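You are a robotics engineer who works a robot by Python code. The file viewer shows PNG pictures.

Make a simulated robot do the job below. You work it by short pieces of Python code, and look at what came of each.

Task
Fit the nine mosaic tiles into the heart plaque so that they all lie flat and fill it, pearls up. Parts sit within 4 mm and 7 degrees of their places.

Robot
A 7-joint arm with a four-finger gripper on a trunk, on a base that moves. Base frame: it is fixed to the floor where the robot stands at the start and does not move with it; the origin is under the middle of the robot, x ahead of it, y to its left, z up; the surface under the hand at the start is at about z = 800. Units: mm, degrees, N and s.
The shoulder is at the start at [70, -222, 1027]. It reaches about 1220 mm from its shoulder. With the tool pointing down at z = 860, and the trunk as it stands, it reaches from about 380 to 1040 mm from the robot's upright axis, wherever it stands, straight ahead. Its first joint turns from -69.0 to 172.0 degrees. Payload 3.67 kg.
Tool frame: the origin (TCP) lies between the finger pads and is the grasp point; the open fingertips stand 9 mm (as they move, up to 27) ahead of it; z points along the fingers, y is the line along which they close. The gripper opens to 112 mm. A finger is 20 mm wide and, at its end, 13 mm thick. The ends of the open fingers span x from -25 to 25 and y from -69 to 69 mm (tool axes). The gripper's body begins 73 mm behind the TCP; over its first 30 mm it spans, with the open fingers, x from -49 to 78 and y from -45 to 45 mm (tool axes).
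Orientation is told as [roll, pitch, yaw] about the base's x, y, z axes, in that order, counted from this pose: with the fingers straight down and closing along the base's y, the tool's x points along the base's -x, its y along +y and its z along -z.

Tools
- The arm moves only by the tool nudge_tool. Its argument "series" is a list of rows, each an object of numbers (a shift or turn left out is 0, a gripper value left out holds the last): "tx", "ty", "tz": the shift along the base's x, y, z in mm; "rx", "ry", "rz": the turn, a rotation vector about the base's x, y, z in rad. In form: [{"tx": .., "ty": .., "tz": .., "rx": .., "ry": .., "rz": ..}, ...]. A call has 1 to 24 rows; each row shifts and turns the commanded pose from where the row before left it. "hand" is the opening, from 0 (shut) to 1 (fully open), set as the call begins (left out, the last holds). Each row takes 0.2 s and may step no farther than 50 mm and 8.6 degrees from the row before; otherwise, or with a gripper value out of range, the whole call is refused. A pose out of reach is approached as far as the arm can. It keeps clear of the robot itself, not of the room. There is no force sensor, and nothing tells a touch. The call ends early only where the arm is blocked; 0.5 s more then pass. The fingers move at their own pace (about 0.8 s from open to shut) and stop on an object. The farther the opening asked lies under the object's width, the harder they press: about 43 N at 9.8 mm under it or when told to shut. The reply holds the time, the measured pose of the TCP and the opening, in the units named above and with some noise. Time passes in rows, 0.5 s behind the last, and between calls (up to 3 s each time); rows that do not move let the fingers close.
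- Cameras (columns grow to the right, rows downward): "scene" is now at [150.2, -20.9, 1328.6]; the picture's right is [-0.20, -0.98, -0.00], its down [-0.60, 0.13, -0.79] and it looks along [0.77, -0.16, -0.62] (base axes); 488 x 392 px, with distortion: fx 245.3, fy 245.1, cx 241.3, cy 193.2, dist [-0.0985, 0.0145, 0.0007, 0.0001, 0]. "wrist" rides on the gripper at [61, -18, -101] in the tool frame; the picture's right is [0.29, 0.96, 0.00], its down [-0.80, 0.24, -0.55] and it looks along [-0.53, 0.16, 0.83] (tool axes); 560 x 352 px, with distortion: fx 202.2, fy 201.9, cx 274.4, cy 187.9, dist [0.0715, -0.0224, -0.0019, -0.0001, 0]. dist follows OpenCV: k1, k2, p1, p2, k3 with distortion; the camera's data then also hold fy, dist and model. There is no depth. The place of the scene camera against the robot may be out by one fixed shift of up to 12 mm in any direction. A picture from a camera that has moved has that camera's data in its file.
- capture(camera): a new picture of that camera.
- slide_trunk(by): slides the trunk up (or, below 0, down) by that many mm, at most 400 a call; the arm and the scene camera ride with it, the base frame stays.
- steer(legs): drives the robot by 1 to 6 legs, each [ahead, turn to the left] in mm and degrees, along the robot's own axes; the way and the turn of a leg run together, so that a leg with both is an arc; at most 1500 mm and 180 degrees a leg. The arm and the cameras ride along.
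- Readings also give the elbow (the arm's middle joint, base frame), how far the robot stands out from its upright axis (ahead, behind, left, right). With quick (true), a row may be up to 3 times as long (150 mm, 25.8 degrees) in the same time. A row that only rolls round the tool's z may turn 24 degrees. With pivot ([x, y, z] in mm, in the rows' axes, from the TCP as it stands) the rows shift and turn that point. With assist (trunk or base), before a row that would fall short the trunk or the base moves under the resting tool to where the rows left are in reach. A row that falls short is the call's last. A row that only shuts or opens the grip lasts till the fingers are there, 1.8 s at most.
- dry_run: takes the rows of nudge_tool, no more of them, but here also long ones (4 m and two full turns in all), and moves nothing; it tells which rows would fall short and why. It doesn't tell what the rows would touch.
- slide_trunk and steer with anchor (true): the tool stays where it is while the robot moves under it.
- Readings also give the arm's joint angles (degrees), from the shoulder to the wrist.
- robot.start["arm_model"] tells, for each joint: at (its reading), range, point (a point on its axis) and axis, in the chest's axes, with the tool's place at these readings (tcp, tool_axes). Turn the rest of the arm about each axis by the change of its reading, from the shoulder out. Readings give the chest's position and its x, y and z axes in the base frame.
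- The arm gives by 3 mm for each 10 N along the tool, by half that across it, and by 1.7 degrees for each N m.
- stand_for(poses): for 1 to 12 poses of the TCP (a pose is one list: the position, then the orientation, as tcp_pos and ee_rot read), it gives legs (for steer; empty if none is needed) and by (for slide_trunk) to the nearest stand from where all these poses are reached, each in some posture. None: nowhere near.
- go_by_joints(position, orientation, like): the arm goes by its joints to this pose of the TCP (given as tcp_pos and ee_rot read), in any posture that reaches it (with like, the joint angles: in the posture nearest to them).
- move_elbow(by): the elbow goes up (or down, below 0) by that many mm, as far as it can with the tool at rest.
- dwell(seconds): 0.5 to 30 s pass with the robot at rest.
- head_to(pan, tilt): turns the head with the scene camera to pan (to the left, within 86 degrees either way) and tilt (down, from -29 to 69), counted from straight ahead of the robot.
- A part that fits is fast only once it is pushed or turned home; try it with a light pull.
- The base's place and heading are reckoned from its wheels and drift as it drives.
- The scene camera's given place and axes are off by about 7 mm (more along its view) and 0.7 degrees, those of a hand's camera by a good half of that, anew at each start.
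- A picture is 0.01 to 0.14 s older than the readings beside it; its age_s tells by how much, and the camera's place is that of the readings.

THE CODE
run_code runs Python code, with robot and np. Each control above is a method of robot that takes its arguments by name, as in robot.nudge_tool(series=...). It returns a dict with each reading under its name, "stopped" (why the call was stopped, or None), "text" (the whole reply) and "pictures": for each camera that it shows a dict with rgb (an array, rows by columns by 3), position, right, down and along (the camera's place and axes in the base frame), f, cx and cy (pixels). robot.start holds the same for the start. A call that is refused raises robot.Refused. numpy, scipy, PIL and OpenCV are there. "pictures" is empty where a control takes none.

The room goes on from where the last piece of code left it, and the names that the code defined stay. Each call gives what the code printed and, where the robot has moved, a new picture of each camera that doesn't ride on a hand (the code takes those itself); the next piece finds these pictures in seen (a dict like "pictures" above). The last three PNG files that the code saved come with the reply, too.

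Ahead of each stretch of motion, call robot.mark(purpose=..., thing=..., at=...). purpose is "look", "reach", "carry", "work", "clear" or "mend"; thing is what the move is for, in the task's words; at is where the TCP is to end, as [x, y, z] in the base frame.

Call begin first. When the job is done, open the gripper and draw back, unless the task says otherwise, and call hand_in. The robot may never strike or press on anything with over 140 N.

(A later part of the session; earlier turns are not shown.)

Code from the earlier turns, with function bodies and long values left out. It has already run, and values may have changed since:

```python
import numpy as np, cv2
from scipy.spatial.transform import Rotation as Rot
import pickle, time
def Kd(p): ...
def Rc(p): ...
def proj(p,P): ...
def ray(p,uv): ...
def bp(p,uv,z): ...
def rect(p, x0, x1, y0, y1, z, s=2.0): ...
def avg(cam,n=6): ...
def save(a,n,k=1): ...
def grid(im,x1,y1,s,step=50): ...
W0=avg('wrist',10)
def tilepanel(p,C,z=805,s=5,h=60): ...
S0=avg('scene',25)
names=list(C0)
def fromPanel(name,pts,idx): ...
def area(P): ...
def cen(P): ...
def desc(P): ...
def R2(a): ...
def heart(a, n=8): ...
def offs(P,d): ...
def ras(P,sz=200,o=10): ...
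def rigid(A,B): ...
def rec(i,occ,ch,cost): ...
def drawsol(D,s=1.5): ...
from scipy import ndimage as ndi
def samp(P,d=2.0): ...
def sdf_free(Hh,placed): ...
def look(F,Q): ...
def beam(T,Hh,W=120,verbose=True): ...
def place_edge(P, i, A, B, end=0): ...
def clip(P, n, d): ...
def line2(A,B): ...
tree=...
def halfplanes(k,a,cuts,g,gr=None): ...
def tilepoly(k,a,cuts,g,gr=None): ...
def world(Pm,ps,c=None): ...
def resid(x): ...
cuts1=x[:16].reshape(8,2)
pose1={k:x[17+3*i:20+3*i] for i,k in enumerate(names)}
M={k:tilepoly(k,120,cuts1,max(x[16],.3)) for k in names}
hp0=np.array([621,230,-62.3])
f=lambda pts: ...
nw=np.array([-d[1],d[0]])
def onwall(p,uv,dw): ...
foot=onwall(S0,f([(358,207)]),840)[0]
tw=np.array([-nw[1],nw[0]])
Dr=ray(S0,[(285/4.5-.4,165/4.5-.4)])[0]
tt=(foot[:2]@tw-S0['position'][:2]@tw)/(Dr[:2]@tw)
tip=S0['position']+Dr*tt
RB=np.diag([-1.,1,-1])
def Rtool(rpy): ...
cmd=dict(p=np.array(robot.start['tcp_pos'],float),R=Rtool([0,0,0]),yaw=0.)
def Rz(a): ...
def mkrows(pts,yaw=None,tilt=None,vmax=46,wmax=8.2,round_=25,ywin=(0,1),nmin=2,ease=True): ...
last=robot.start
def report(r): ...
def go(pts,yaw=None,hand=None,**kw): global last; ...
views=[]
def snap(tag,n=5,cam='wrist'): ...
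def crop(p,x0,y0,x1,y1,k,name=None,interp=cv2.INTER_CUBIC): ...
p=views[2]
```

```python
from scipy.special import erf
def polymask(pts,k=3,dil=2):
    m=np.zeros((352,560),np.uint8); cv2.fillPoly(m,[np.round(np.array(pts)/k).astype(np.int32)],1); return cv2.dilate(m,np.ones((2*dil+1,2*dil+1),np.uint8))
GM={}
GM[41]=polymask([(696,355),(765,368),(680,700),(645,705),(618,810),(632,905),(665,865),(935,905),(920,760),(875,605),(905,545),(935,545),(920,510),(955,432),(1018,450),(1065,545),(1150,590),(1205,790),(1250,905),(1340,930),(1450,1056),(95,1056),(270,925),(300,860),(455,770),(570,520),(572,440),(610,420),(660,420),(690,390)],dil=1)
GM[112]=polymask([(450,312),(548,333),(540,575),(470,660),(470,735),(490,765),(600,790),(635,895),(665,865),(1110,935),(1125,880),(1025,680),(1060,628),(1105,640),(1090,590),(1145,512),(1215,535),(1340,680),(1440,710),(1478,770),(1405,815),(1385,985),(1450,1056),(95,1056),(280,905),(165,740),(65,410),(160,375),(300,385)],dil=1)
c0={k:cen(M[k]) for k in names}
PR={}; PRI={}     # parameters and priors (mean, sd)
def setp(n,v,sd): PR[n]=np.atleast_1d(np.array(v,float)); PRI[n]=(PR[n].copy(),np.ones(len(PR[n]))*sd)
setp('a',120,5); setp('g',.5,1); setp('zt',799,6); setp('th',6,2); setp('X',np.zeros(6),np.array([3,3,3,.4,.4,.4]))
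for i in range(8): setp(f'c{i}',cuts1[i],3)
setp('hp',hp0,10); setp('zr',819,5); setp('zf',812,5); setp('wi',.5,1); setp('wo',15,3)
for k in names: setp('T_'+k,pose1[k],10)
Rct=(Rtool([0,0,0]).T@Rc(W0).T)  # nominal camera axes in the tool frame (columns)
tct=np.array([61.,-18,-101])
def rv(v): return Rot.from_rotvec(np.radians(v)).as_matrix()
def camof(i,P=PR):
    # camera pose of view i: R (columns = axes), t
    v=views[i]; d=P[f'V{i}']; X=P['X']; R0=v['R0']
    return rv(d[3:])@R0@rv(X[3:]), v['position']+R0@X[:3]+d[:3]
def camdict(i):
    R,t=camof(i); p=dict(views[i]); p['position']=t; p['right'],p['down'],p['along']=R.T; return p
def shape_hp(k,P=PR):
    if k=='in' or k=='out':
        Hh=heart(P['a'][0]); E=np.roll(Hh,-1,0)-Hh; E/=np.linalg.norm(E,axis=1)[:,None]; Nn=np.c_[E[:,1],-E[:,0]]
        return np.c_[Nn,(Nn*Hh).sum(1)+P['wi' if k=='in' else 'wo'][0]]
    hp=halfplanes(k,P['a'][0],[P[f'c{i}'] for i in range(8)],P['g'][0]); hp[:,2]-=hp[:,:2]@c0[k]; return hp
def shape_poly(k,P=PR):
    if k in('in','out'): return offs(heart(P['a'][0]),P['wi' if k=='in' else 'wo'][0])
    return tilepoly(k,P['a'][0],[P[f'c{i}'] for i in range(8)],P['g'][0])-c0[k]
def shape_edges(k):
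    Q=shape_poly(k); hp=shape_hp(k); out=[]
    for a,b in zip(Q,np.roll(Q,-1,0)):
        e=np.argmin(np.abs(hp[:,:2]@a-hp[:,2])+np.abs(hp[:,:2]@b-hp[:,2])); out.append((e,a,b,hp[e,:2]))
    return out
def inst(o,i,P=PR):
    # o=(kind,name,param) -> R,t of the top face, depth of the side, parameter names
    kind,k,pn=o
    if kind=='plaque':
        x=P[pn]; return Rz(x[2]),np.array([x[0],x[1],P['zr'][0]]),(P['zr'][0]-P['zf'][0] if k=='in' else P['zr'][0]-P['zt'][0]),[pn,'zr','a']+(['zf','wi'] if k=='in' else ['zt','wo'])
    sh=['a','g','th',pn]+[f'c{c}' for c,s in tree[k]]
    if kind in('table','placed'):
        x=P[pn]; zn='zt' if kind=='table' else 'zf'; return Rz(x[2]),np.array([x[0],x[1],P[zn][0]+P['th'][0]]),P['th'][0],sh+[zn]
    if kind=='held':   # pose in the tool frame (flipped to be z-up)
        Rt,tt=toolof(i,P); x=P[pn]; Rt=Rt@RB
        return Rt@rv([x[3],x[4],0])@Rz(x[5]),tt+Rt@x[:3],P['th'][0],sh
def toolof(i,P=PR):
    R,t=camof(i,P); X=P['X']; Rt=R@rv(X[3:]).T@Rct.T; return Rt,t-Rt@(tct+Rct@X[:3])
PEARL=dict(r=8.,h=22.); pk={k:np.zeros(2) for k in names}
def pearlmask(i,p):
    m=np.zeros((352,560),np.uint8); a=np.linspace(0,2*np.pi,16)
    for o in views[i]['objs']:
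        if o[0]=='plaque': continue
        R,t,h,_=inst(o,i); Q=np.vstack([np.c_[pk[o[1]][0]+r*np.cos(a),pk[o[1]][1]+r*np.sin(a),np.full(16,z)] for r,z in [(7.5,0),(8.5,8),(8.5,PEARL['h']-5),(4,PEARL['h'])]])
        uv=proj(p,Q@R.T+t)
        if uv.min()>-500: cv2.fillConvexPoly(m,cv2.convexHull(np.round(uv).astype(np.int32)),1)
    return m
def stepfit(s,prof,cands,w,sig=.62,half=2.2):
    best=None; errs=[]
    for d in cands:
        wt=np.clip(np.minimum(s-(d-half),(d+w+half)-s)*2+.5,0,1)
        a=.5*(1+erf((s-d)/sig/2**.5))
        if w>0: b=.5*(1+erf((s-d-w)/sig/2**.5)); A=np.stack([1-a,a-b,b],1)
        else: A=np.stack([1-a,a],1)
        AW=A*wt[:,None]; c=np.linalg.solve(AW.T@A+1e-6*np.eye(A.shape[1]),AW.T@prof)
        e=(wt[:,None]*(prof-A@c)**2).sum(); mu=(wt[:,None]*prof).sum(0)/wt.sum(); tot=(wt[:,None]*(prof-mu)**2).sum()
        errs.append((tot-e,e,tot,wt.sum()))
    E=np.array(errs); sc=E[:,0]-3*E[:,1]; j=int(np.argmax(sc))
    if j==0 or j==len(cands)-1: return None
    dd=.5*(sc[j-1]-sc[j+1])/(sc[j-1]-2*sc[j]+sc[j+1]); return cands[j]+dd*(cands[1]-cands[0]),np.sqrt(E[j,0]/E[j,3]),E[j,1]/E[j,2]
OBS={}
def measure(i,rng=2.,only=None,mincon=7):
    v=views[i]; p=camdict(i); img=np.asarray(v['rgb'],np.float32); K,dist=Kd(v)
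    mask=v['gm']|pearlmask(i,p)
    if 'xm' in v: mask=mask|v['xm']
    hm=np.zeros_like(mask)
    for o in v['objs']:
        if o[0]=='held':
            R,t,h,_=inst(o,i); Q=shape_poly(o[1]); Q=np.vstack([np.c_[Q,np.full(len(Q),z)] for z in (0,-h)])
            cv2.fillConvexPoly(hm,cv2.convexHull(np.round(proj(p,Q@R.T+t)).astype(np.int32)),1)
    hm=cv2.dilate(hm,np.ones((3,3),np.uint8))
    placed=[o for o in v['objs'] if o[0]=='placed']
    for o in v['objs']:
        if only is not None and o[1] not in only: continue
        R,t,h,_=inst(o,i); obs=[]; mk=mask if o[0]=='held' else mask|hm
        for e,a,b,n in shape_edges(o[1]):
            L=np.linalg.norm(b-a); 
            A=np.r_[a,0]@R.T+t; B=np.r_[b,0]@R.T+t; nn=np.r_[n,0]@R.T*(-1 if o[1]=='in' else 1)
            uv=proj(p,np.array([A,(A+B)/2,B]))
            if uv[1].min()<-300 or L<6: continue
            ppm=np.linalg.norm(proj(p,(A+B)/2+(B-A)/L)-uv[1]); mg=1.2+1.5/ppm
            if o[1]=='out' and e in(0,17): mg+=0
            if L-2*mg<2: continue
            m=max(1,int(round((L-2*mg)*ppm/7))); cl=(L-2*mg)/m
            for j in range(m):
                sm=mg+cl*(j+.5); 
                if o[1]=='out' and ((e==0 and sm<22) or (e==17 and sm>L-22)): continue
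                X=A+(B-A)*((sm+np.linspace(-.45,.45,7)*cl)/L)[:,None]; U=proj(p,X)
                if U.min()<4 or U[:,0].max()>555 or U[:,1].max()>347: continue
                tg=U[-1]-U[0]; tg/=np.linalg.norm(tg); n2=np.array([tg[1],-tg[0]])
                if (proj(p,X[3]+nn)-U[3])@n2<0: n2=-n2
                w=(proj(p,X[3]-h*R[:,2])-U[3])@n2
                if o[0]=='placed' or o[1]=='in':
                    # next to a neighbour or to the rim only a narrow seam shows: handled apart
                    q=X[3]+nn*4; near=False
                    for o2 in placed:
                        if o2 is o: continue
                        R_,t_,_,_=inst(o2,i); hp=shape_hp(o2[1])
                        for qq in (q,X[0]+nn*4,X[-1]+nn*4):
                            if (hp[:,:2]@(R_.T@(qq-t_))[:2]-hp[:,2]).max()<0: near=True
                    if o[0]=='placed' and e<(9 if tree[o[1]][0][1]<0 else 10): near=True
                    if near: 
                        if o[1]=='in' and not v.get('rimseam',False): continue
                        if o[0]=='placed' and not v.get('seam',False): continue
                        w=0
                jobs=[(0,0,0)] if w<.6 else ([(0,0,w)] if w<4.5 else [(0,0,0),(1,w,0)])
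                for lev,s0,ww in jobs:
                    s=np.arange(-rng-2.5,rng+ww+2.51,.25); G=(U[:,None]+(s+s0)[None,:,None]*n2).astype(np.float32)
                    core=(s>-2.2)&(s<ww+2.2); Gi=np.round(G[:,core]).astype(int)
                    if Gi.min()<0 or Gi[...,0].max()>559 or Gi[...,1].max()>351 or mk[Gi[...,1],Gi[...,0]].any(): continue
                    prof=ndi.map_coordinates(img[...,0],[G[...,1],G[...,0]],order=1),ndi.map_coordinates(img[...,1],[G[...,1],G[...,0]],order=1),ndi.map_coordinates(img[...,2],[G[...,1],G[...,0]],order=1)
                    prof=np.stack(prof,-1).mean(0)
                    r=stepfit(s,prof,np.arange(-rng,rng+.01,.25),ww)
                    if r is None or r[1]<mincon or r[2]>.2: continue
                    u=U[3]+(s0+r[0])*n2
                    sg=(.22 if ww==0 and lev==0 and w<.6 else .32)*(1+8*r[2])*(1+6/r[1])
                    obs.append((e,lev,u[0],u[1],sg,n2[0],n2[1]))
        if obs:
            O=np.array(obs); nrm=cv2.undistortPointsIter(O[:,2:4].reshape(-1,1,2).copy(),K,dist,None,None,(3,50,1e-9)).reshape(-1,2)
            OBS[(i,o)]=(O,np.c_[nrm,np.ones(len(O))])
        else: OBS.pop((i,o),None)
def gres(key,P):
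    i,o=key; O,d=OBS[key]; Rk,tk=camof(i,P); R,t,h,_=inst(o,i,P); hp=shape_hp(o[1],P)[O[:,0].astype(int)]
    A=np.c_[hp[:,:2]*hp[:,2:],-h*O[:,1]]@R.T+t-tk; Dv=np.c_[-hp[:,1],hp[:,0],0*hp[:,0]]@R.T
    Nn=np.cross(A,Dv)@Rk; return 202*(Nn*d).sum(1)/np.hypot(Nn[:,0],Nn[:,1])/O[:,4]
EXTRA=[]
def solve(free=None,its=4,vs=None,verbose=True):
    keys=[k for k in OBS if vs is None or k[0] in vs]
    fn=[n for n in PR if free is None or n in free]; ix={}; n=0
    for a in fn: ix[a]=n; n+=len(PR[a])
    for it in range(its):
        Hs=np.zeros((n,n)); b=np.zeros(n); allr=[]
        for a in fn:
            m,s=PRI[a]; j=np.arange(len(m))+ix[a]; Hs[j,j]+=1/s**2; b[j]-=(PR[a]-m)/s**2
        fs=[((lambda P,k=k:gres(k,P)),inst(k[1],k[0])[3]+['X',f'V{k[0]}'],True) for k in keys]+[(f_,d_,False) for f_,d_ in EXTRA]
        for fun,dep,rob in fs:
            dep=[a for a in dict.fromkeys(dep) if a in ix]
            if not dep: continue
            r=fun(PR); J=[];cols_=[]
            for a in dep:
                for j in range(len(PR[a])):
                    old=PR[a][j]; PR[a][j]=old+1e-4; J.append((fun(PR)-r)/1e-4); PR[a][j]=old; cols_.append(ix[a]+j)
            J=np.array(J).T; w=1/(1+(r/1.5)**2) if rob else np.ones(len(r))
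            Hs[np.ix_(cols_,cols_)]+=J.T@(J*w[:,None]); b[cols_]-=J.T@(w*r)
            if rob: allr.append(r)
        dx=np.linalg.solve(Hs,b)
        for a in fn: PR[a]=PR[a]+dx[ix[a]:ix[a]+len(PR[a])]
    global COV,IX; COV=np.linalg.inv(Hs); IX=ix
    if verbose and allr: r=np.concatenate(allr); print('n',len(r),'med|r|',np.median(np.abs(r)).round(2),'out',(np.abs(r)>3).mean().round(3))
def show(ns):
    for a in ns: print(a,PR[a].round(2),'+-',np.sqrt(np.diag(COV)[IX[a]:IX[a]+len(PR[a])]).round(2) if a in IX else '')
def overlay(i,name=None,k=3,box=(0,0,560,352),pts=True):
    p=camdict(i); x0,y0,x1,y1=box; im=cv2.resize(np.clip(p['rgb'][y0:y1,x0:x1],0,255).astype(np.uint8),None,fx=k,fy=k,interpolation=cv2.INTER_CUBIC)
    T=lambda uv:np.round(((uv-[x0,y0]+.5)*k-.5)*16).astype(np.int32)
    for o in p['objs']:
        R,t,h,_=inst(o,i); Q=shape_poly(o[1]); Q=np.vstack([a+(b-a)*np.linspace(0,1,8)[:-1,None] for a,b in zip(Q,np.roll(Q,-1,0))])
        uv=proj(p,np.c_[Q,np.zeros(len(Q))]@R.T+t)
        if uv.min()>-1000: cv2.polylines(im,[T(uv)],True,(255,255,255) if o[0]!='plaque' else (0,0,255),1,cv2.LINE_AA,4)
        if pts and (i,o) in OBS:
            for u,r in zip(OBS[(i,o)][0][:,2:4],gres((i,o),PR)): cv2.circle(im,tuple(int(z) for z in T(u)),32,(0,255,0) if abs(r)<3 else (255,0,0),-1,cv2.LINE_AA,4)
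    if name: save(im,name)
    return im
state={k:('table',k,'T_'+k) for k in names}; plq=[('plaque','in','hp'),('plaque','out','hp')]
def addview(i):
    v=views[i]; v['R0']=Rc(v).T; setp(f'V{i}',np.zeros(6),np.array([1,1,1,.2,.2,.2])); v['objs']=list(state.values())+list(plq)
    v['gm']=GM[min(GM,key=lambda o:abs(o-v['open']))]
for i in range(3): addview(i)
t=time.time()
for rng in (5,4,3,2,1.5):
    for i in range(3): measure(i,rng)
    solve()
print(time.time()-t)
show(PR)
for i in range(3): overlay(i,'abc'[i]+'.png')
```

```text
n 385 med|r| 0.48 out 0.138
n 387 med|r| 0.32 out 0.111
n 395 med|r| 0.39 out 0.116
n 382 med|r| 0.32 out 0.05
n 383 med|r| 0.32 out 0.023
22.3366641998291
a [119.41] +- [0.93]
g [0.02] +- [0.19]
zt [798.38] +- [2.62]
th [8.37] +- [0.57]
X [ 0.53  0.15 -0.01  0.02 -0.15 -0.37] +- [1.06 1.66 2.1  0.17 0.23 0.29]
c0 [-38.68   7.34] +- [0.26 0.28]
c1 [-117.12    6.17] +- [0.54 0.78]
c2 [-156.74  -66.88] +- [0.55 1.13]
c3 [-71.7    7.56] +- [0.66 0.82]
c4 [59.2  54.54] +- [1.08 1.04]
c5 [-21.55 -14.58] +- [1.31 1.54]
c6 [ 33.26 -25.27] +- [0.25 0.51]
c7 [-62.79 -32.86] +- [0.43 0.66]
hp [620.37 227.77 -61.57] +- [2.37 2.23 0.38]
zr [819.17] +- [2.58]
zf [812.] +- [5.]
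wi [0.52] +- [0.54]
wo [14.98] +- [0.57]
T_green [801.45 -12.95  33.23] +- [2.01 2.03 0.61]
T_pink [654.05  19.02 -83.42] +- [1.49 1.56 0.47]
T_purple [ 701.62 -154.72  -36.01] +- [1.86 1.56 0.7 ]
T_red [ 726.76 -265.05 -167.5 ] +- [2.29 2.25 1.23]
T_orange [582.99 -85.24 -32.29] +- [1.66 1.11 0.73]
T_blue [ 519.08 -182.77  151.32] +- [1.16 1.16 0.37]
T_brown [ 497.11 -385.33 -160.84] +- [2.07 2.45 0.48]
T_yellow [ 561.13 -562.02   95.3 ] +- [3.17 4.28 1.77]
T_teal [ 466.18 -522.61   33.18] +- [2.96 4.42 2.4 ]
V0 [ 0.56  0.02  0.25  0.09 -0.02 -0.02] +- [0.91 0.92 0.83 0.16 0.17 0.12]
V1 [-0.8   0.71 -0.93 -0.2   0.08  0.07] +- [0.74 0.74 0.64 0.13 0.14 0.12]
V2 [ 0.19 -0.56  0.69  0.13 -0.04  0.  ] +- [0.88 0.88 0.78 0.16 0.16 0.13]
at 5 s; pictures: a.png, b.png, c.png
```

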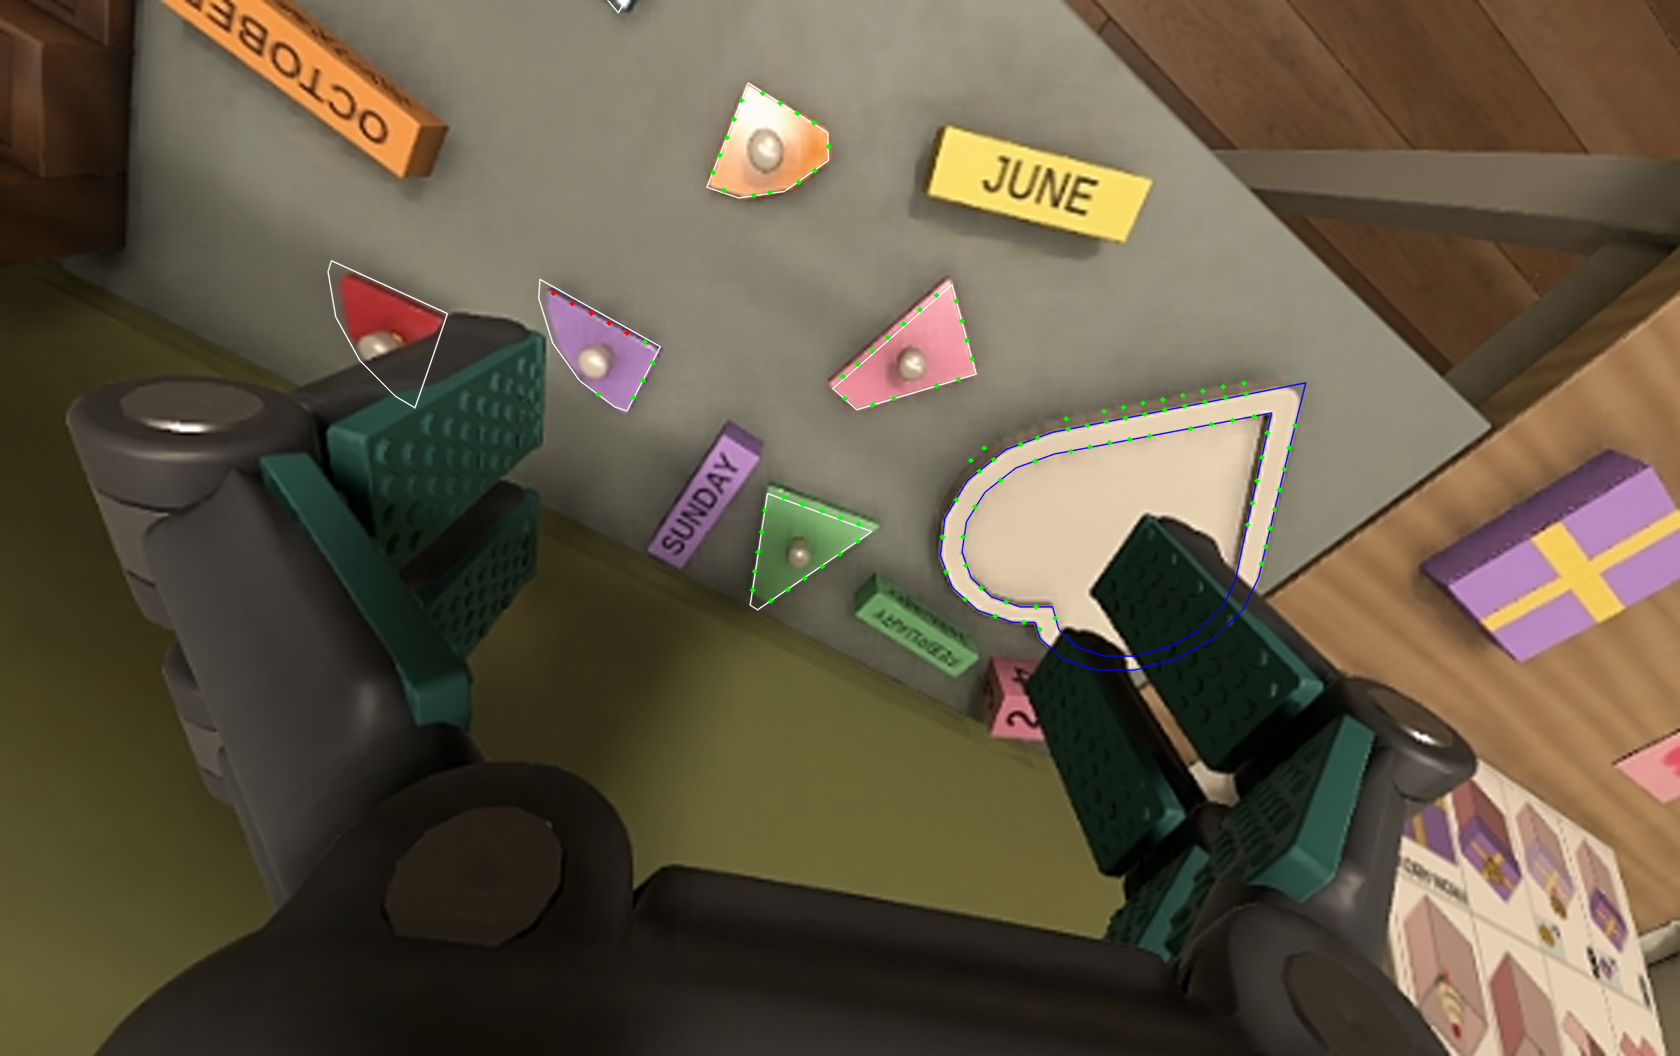

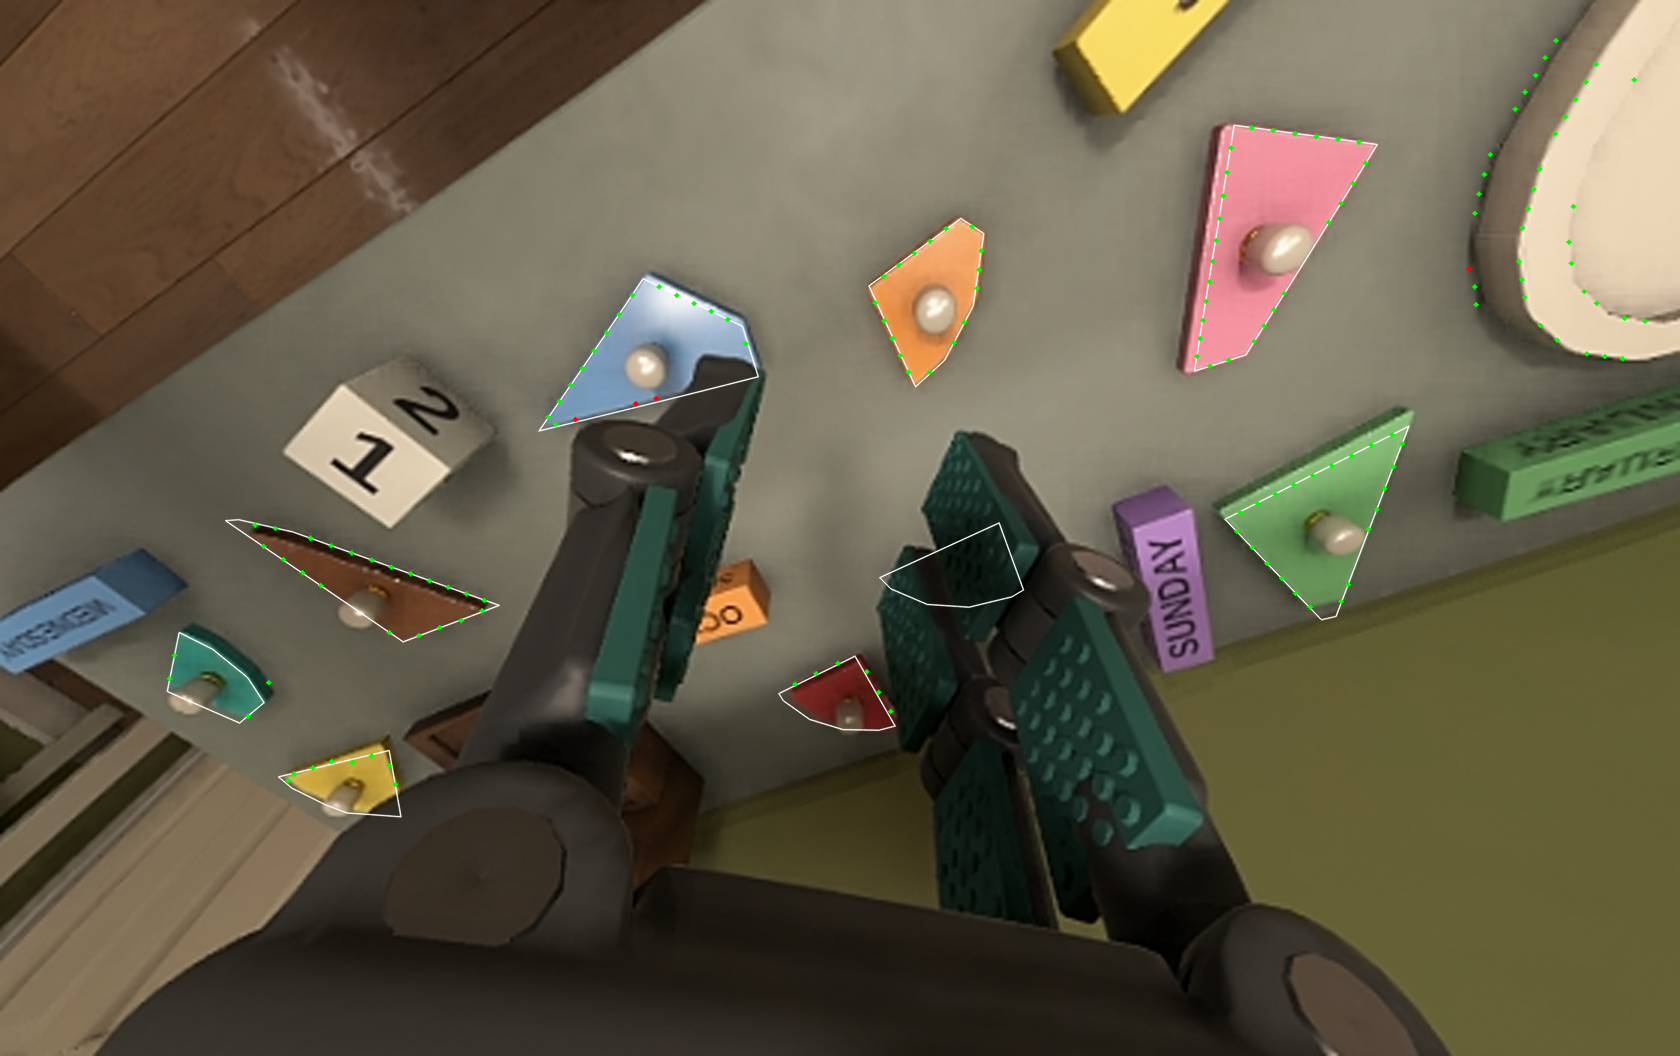

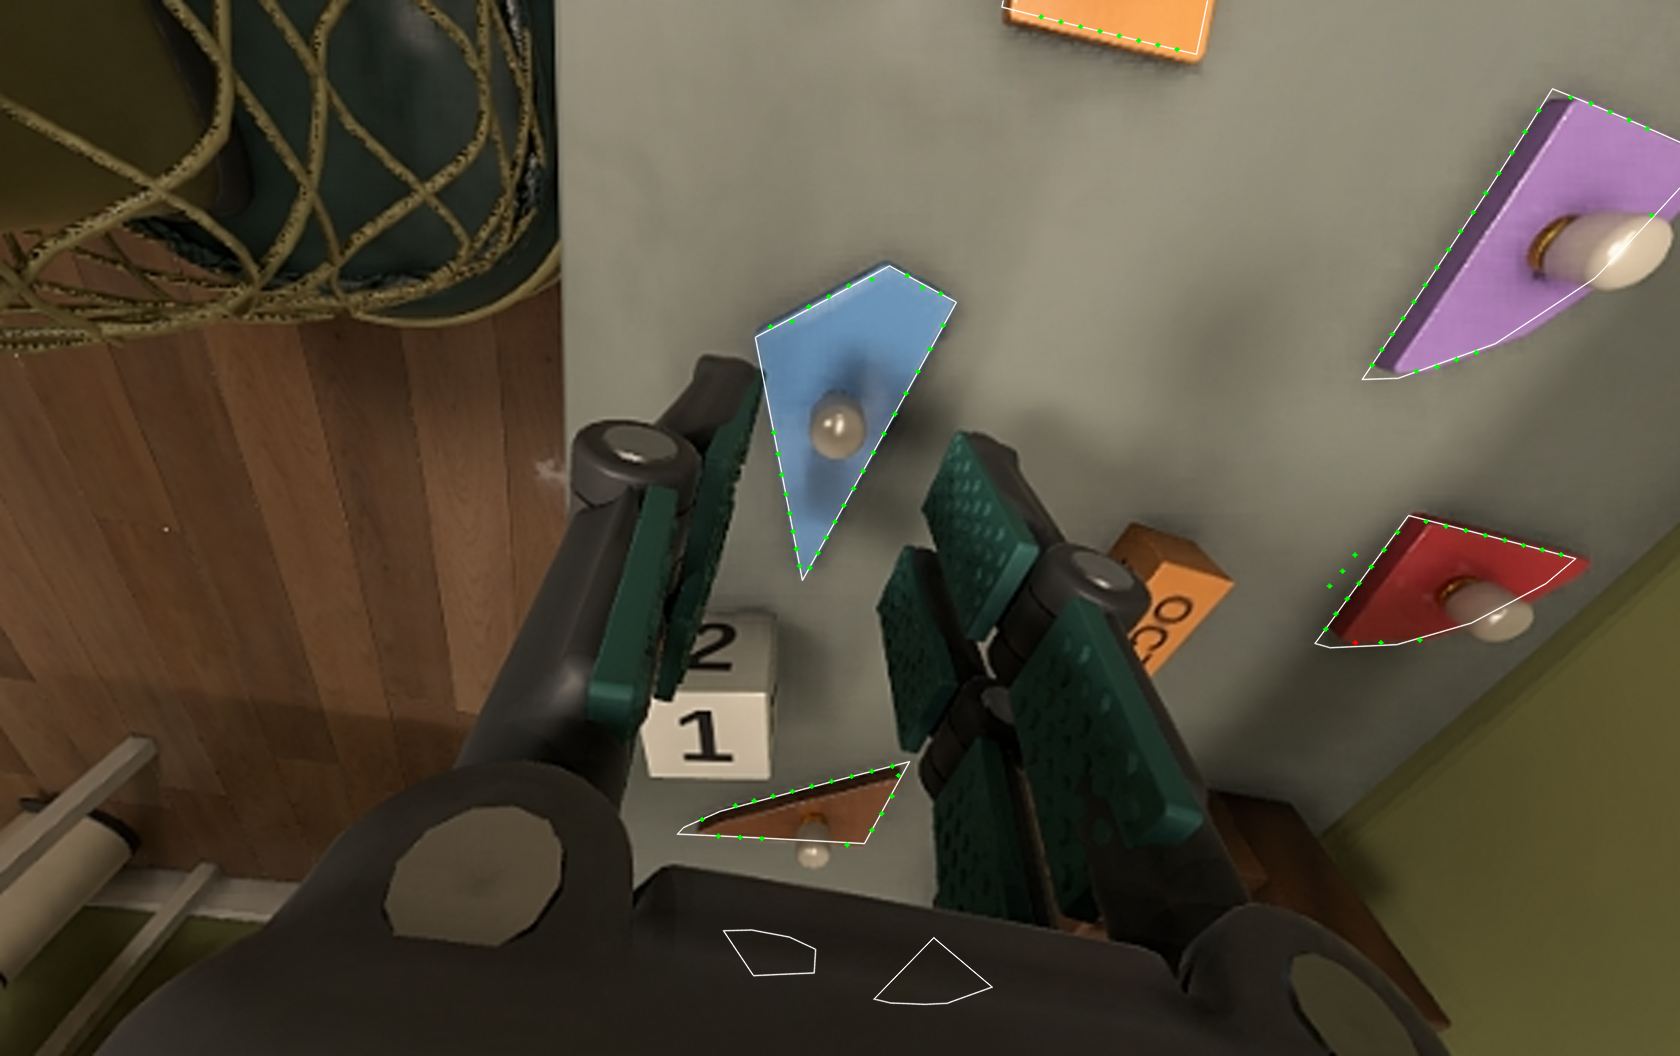

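```python
def stepfit(s,prof,cands,w,sig=.62,half=2.2):
    d=cands[:,None]; a=.5*(1+erf((s-d)/sig/2**.5))
    if w>0:
        b=.5*(1+erf((s-d-w)/sig/2**.5)); S=np.arange(.25,1.16,.075)[:,None,None]
        A=np.stack([(1-a)+S*(a-b),np.broadcast_to(b,(len(S),)+b.shape)],-1)
    else: A=np.stack([1-a,a],-1)[None]
    At=np.swapaxes(A,-1,-2); c=np.linalg.solve(At@A+1e-6*np.eye(2),At@prof); Rr=((prof-A@c)**2).sum(-1)
    E=Rr.sum(-1); js=E.argmin(0); e=E.min(0); j=int(e.argmin())
    if j==0 or j==len(cands)-1: return None
    dd=.5*(e[j-1]-e[j+1])/(e[j-1]-2*e[j]+e[j+1]+1e-9); x=cands[j]+dd*(cands[1]-cands[0])
    m=(s>x-half)&(s<x+w+half); tot=((prof[m]-prof[m].mean(0))**2).sum(); er=Rr[js[j],j][m].sum()
    return x,np.sqrt(max(tot-er,0)/m.sum()),er/tot
import inspect
def notch(P):
    an,d=P['c0']; n=np.array([np.cos(np.radians(an)),np.sin(np.radians(an))]); return np.array([(n.sum()*(P['a'][0]-60)-d)/.1])
EXTRA[:]=[(notch,['c0','a'])]
for n in PR: PR[n]=PRI[n][0].copy()
OBS.clear()
t=time.time()
for rng,fr in ((3.5,'pose'),(3,'pose'),(2,None),(1.5,None),(1.5,None)):
    for i in range(3): measure(i,rng)
    solve(None if fr is None else [n for n in PR if n[0] in 'TVXhz'],its=3)
print(time.time()-t)
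show(PR)
for i in range(3): overlay(i,'abc'[i]+'.png')
```

```text
n 315 med|r| 0.42 out 0.019
n 345 med|r| 0.37 out 0.012
n 362 med|r| 0.2 out 0.003
n 377 med|r| 0.23 out 0.005
n 370 med|r| 0.23 out 0.003
19.674835443496704
a [120.06] +- [0.92]
g [0.45] +- [0.19]
zt [797.62] +- [2.64]
th [8.01] +- [0.72]
X [-1.43 -0.19 -0.29 -0.05  0.11 -0.18] +- [1.05 1.66 2.11 0.17 0.23 0.29]
c0 [-38.97   8.93] +- [0.09 0.2 ]
c1 [-117.68   12.34] +- [0.52 0.73]
c2 [-156.91  -68.4 ] +- [0.46 1.09]
c3 [-72.79   7.96] +- [0.6  0.87]
c4 [62.95 58.06] +- [0.99 1.04]
c5 [-18.87 -10.8 ] +- [1.29 1.73]
c6 [ 33.17 -23.79] +- [0.25 0.52]
c7 [-63.03 -37.44] +- [0.41 0.59]
hp [619.43 227.69 -61.54] +- [2.32 2.26 0.39]
zr [819.57] +- [2.58]
zf [812.] +- [5.]
wi [0.34] +- [0.52]
wo [14.84] +- [0.54]
T_green [793.61  -8.08  33.63] +- [1.89 1.96 0.55]
T_pink [650.1   17.91 -83.16] +- [1.42 1.53 0.43]
T_purple [ 702.96 -151.45  -35.81] +- [1.75 1.56 0.66]
T_red [ 729.88 -266.74 -170.74] +- [2.21 2.23 1.25]
T_orange [581.26 -84.   -30.96] +- [1.56 1.06 0.67]
T_blue [ 519.66 -182.28  151.23] +- [1.15 1.16 0.38]
T_brown [ 496.11 -395.03 -161.74] +- [2.13 2.52 0.57]
T_yellow [ 561.68 -556.37   98.18] +- [3.13 4.03 1.52]
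T_teal [ 465.25 -523.62   31.41] +- [2.89 4.25 2.14]
V0 [ 0.23 -0.33 -0.02  0.03 -0.06  0.04] +- [0.91 0.91 0.82 0.16 0.16 0.13]
V1 [ 0.17  0.6  -0.62 -0.33  0.28  0.12] +- [0.73 0.74 0.64 0.13 0.14 0.12]
V2 [-0.34 -0.11  0.66  0.05 -0.42 -0.11] +- [0.88 0.87 0.78 0.15 0.16 0.13]
at 5 s; pictures: a.png, b.png, c.png
```

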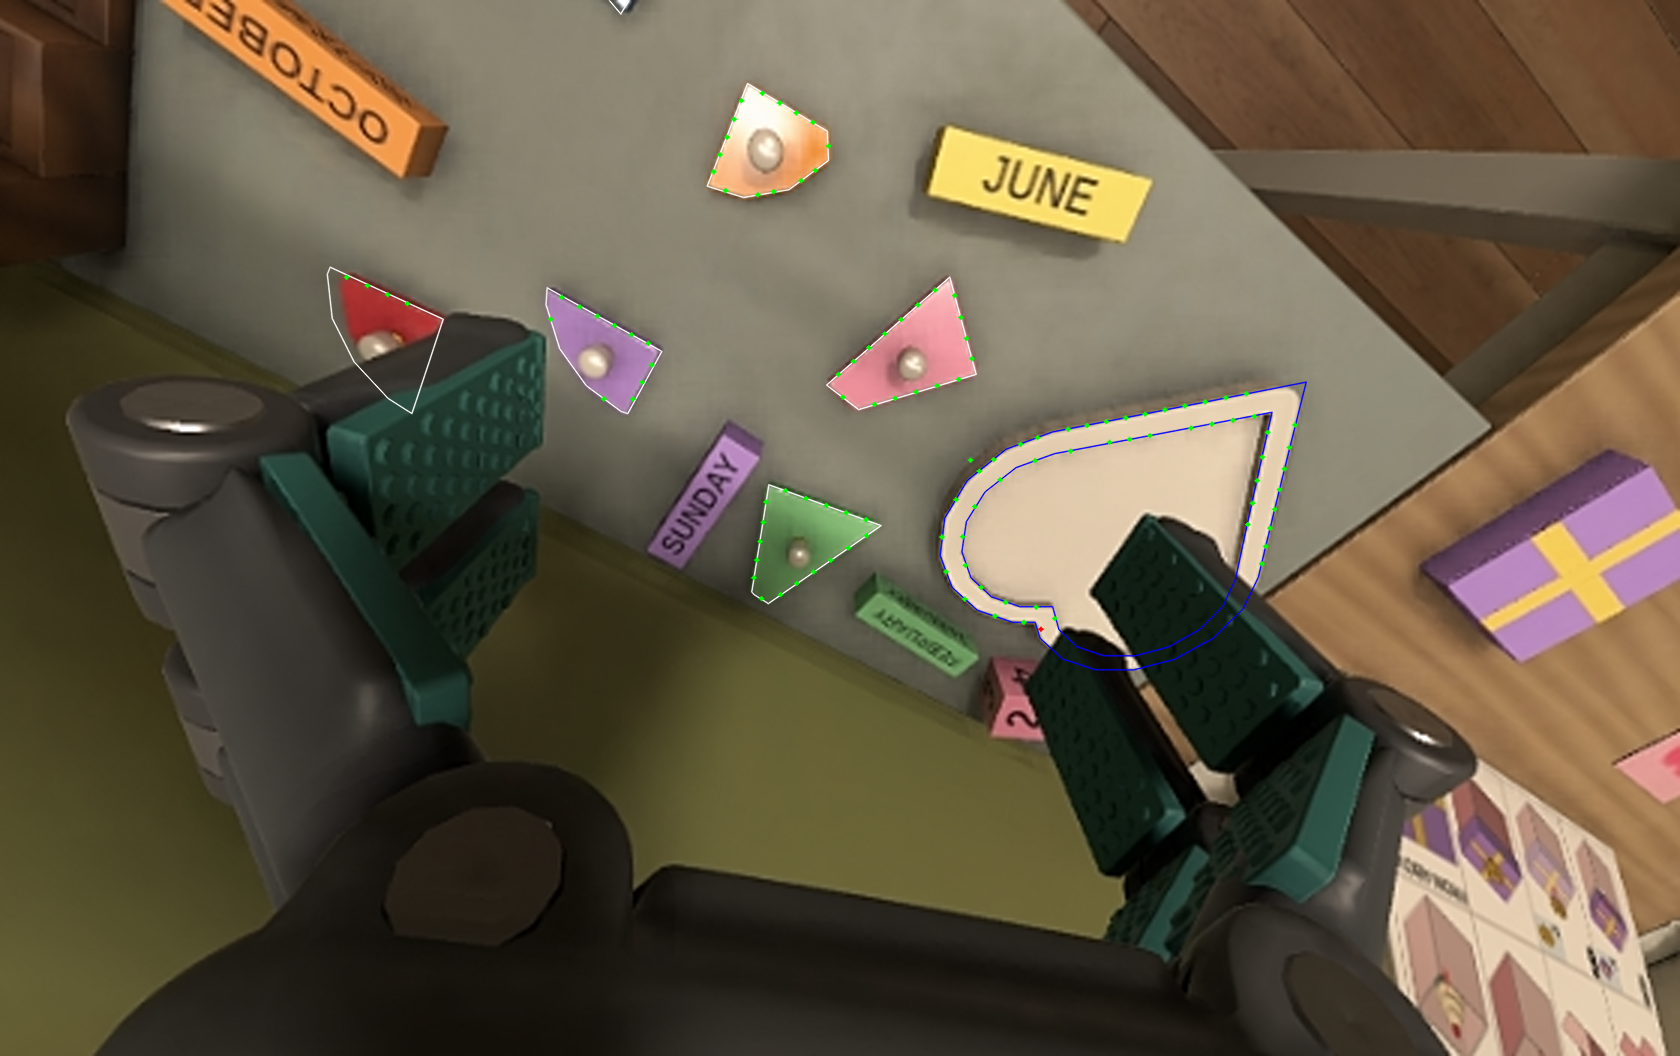

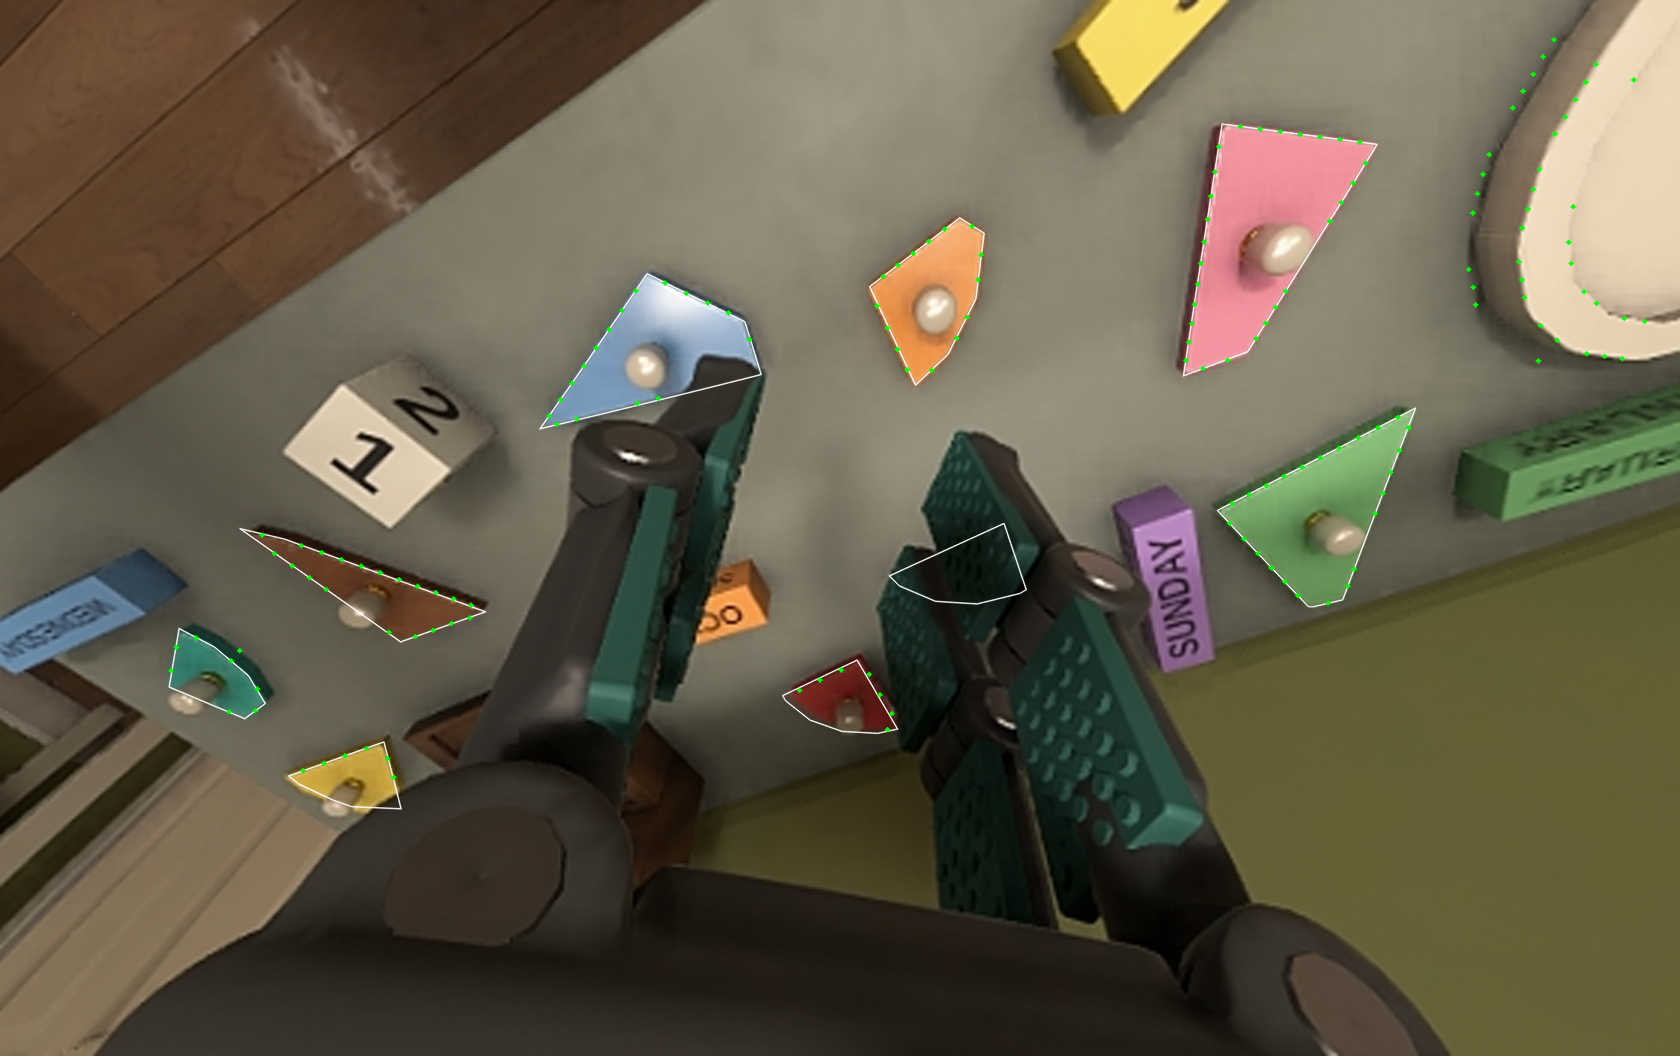

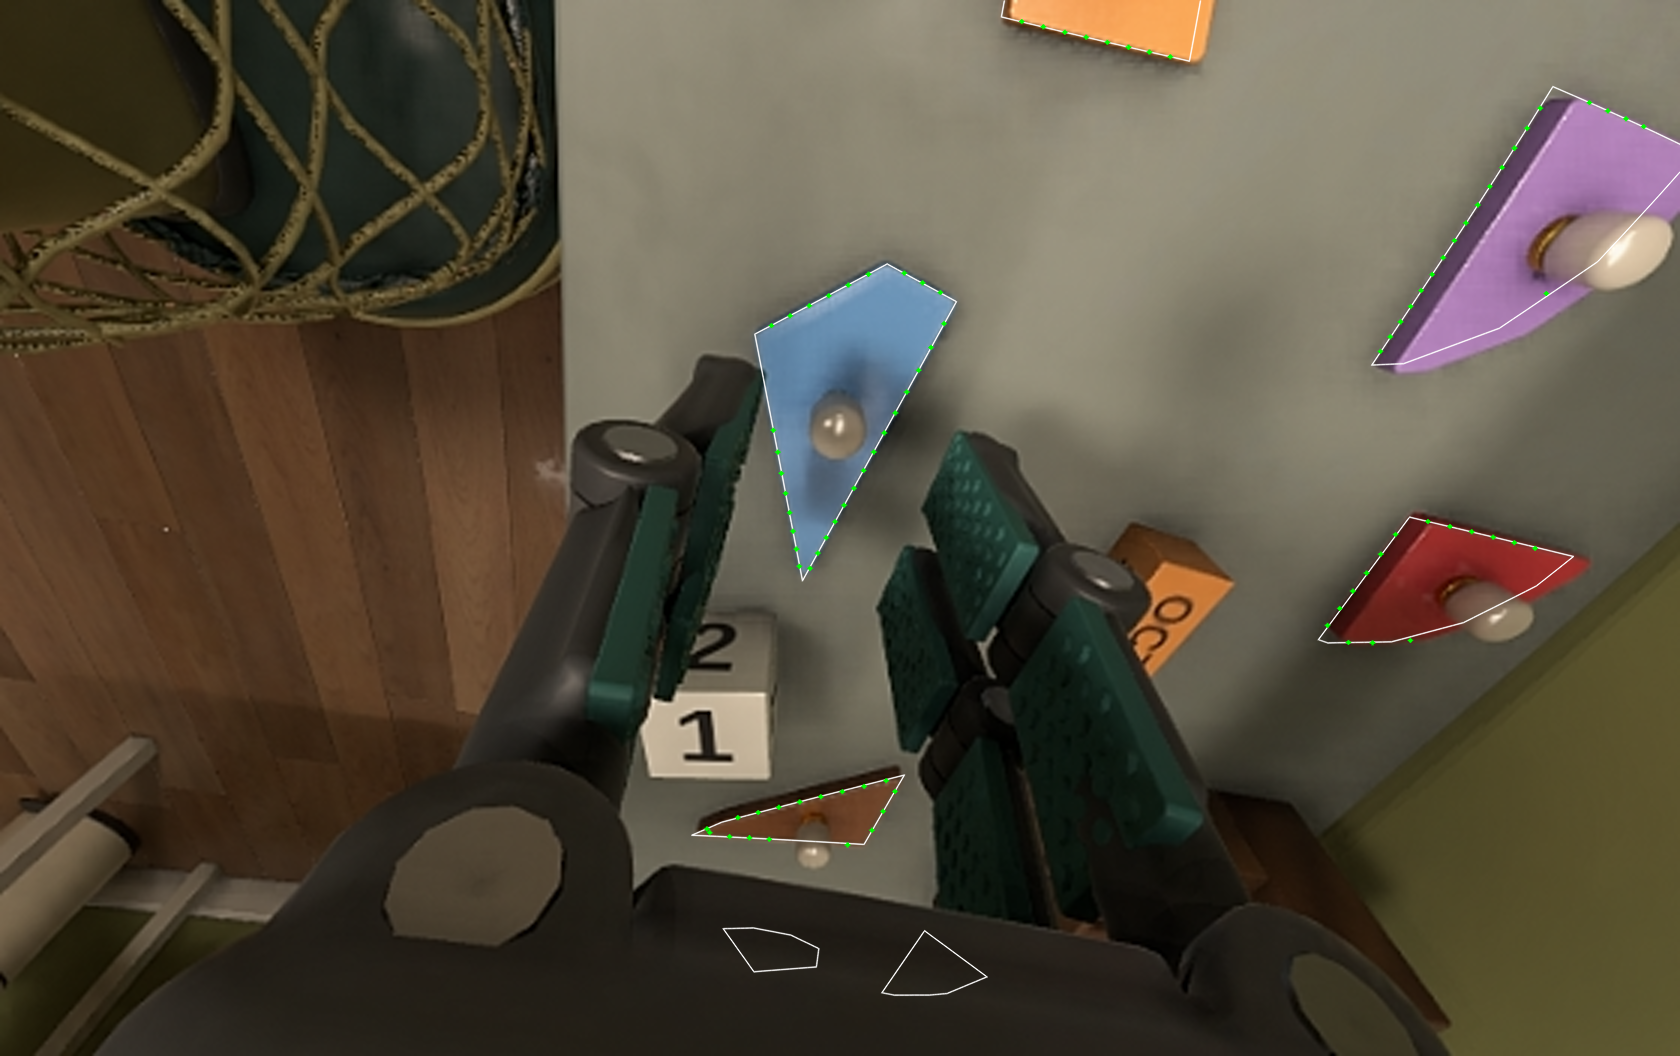

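```python
SRC_MEASURE='''
def measure(i,rng=2.,only=None,mincon=7):
    v=views[i]; p=camdict(i); img=np.asarray(v['rgb'],np.float32); K,dist=Kd(v)
    mask=v['gm']|pearlmask(i,p)
    if 'xm' in v: mask=mask|v['xm']
    hm=np.zeros_like(mask)
    for o in v['objs']:
        if o[0]=='held':
            R,t,h,_=inst(o,i); Q=shape_poly(o[1]); Q=np.vstack([np.c_[Q,np.full(len(Q),z)] for z in (0,-h)])
            cv2.fillConvexPoly(hm,cv2.convexHull(np.round(proj(p,Q@R.T+t)).astype(np.int32)),1)
    hm=cv2.dilate(hm,np.ones((3,3),np.uint8))
    placed=[(o,inst(o,i),shape_hp(o[1])) for o in v['objs'] if o[0]=='placed']
    for o in v['objs']:
        if only is not None and o[1] not in only: continue
        R,t,h,_=inst(o,i); obs=[]; mk=mask if o[0]=='held' else mask|hm
        if np.linalg.norm(t[:2]-p['position'][:2])>v.get('far',650): OBS.pop((i,o),None); continue
        for e,a,b,n in shape_edges(o[1]):
            L=np.linalg.norm(b-a)
            A=np.r_[a,0]@R.T+t; B=np.r_[b,0]@R.T+t; nn=np.r_[n,0]@R.T*(-1 if o[1]=='in' else 1)
            uv=proj(p,np.array([A,(A+B)/2,B]))
            if uv[1].min()<-300 or L<6: continue
            ppm=np.linalg.norm(proj(p,(A+B)/2+(B-A)/L)-uv[1])+1e-3; mg=1.5+1.5/ppm
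            if L-2*mg<2 or ppm>10: continue
            m=max(1,int(round((L-2*mg)*ppm/7))); cl=(L-2*mg)/m
            for j in range(m):
                sm=mg+cl*(j+.5)
                if o[1]=='out' and ((e==0 and sm<22) or (e==17 and sm>L-22)): continue
                X=A+(B-A)*((sm+np.linspace(-.45,.45,7)*cl)/L)[:,None]; U=proj(p,X)
                if U.min()<4 or U[:,0].max()>555 or U[:,1].max()>347: continue
                tg=U[-1]-U[0]; tg/=np.linalg.norm(tg); n2=np.array([tg[1],-tg[0]])
                if (proj(p,X[3]+nn)-U[3])@n2<0: n2=-n2
                w=(proj(p,X[3]-h*R[:,2])-U[3])@n2
                if w>25: continue
                if o[0]=='placed' or o[1]=='in':
                    near=False
                    for o2,(R_,t_,_,_),hp in placed:
                        if o2==o: continue
                        for qq in (X[3]+nn*4,X[0]+nn*4,X[-1]+nn*4):
                            if (hp[:,:2]@(R_.T@(qq-t_))[:2]-hp[:,2]).max()<1: near=True
                    if o[0]=='placed' and e<9: near=True
                    if near: continue
                jobs=[(0,0,0)] if w<.6 else ([(0,0,w)] if (w<4.5 or (rng>1.6 and o[0]!='plaque')) else [(0,0,0),(1,w,0)])
                for lev,s0,ww in jobs:
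                    if o[0]=='plaque' and lev==1 and o[1]=='out': continue
                    s=np.arange(-rng-2,rng+ww+2.01,.25); G=(U[:,None]+(s+s0)[None,:,None]*n2).astype(np.float32)
                    core=(s>-2.5)&(s<ww+2.5); Gi=np.round(G[:,core]).astype(int)
                    if Gi.min()<0 or Gi[...,0].max()>559 or Gi[...,1].max()>351 or mk[Gi[...,1],Gi[...,0]].any(): continue
                    prof=np.stack([ndi.map_coordinates(img[...,c],[G[...,1],G[...,0]],order=1,mode='nearest') for c in range(3)],-1).mean(0)
                    r=stepfit(s,prof,np.arange(-rng,rng+.01,.25),ww)
                    if r is None or r[1]<mincon or r[2]>.25: continue
                    u=U[3]+(s0+r[0])*n2
                    sg=(.22 if ww==0 and lev==0 and w<.6 else .32)*(1+8*r[2])*(1+6/r[1])
                    obs.append((e,lev,u[0],u[1],sg,n2[0],n2[1]))
        if obs:
            O=np.array(obs); nrm=cv2.undistortPointsIter(O[:,2:4].reshape(-1,1,2).copy(),K,dist,None,None,(3,50,1e-9)).reshape(-1,2)
            OBS[(i,o)]=(O,np.c_[nrm,np.ones(len(O))])
        else: OBS.pop((i,o),None)
'''
exec(SRC_MEASURE)
PR['th'][0]=6.5
for k in ['purple','red']: PR['T_'+k]=pose1[k].copy()
for rng,fr in ((7,'pose'),(5,'pose'),(3.5,'pose'),(2,None),(1.5,None),(1.5,None)):
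    for i in range(3): measure(i,rng)
    solve(None if fr is None else [n for n in PR if n[0] in 'TVXhz'],its=3)
show(PR)
for i in range(1,3): overlay(i,'abc'[i]+'.png')
```

```text
n 287 med|r| 0.2 out 0.017
n 338 med|r| 0.28 out 0.012
n 355 med|r| 0.27 out 0.003
n 362 med|r| 0.19 out 0.0
n 382 med|r| 0.19 out 0.0
n 382 med|r| 0.18 out 0.0
a [119.09] +- [0.88]
g [0.52] +- [0.17]
zt [800.63] +- [2.64]
th [7.08] +- [0.17]
X [-0.77 -1.91 -0.03 -0.2  -0.17 -0.23] +- [0.99 1.63 2.1  0.16 0.22 0.29]
c0 [-39.12   8.58] +- [0.09 0.19]
c1 [-117.87   12.95] +- [0.47 0.69]
c2 [-156.99  -67.16] +- [0.38 1.04]
c3 [-73.28   8.23] +- [0.52 0.74]
c4 [58.94 57.14] +- [0.81 1.  ]
c5 [-20.41 -13.37] +- [1.11 1.38]
c6 [ 32.86 -24.96] +- [0.24 0.48]
c7 [-63.28 -37.09] +- [0.4  0.56]
hp [619.51 225.42 -61.46] +- [2.27 2.28 0.39]
zr [820.73] +- [2.61]
zf [812.] +- [5.]
wi [0.57] +- [0.5]
wo [15.03] +- [0.52]
T_green [792.14  -8.24  33.57] +- [1.86 1.94 0.51]
T_pink [649.99  16.07 -83.13] +- [1.38 1.5  0.42]
T_purple [ 703.15 -152.04  -35.48] +- [1.68 1.53 0.55]
T_red [ 729.27 -261.38 -168.47] +- [2.15 2.14 1.03]
T_orange [581.86 -83.52 -30.57] +- [1.51 1.04 0.59]
T_blue [ 517.89 -180.54  151.42] +- [1.14 1.14 0.37]
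T_brown [ 493.98 -390.43 -161.31] +- [2.1  2.38 0.52]
T_yellow [ 560.94 -553.08  101.26] +- [3.11 3.87 1.45]
T_teal [ 463.81 -515.43   31.84] +- [2.84 4.05 2.03]
V0 [0.2  0.03 0.95 0.08 0.01 0.05] +- [0.91 0.91 0.81 0.15 0.16 0.12]
V1 [-0.49 -0.18 -0.51 -0.03  0.02 -0.02] +- [0.72 0.72 0.63 0.13 0.13 0.12]
V2 [ 0.42  0.12 -0.55 -0.03  0.12  0.  ] +- [0.87 0.87 0.77 0.15 0.14 0.13]
at 5 s; pictures: b.png, c.png
```

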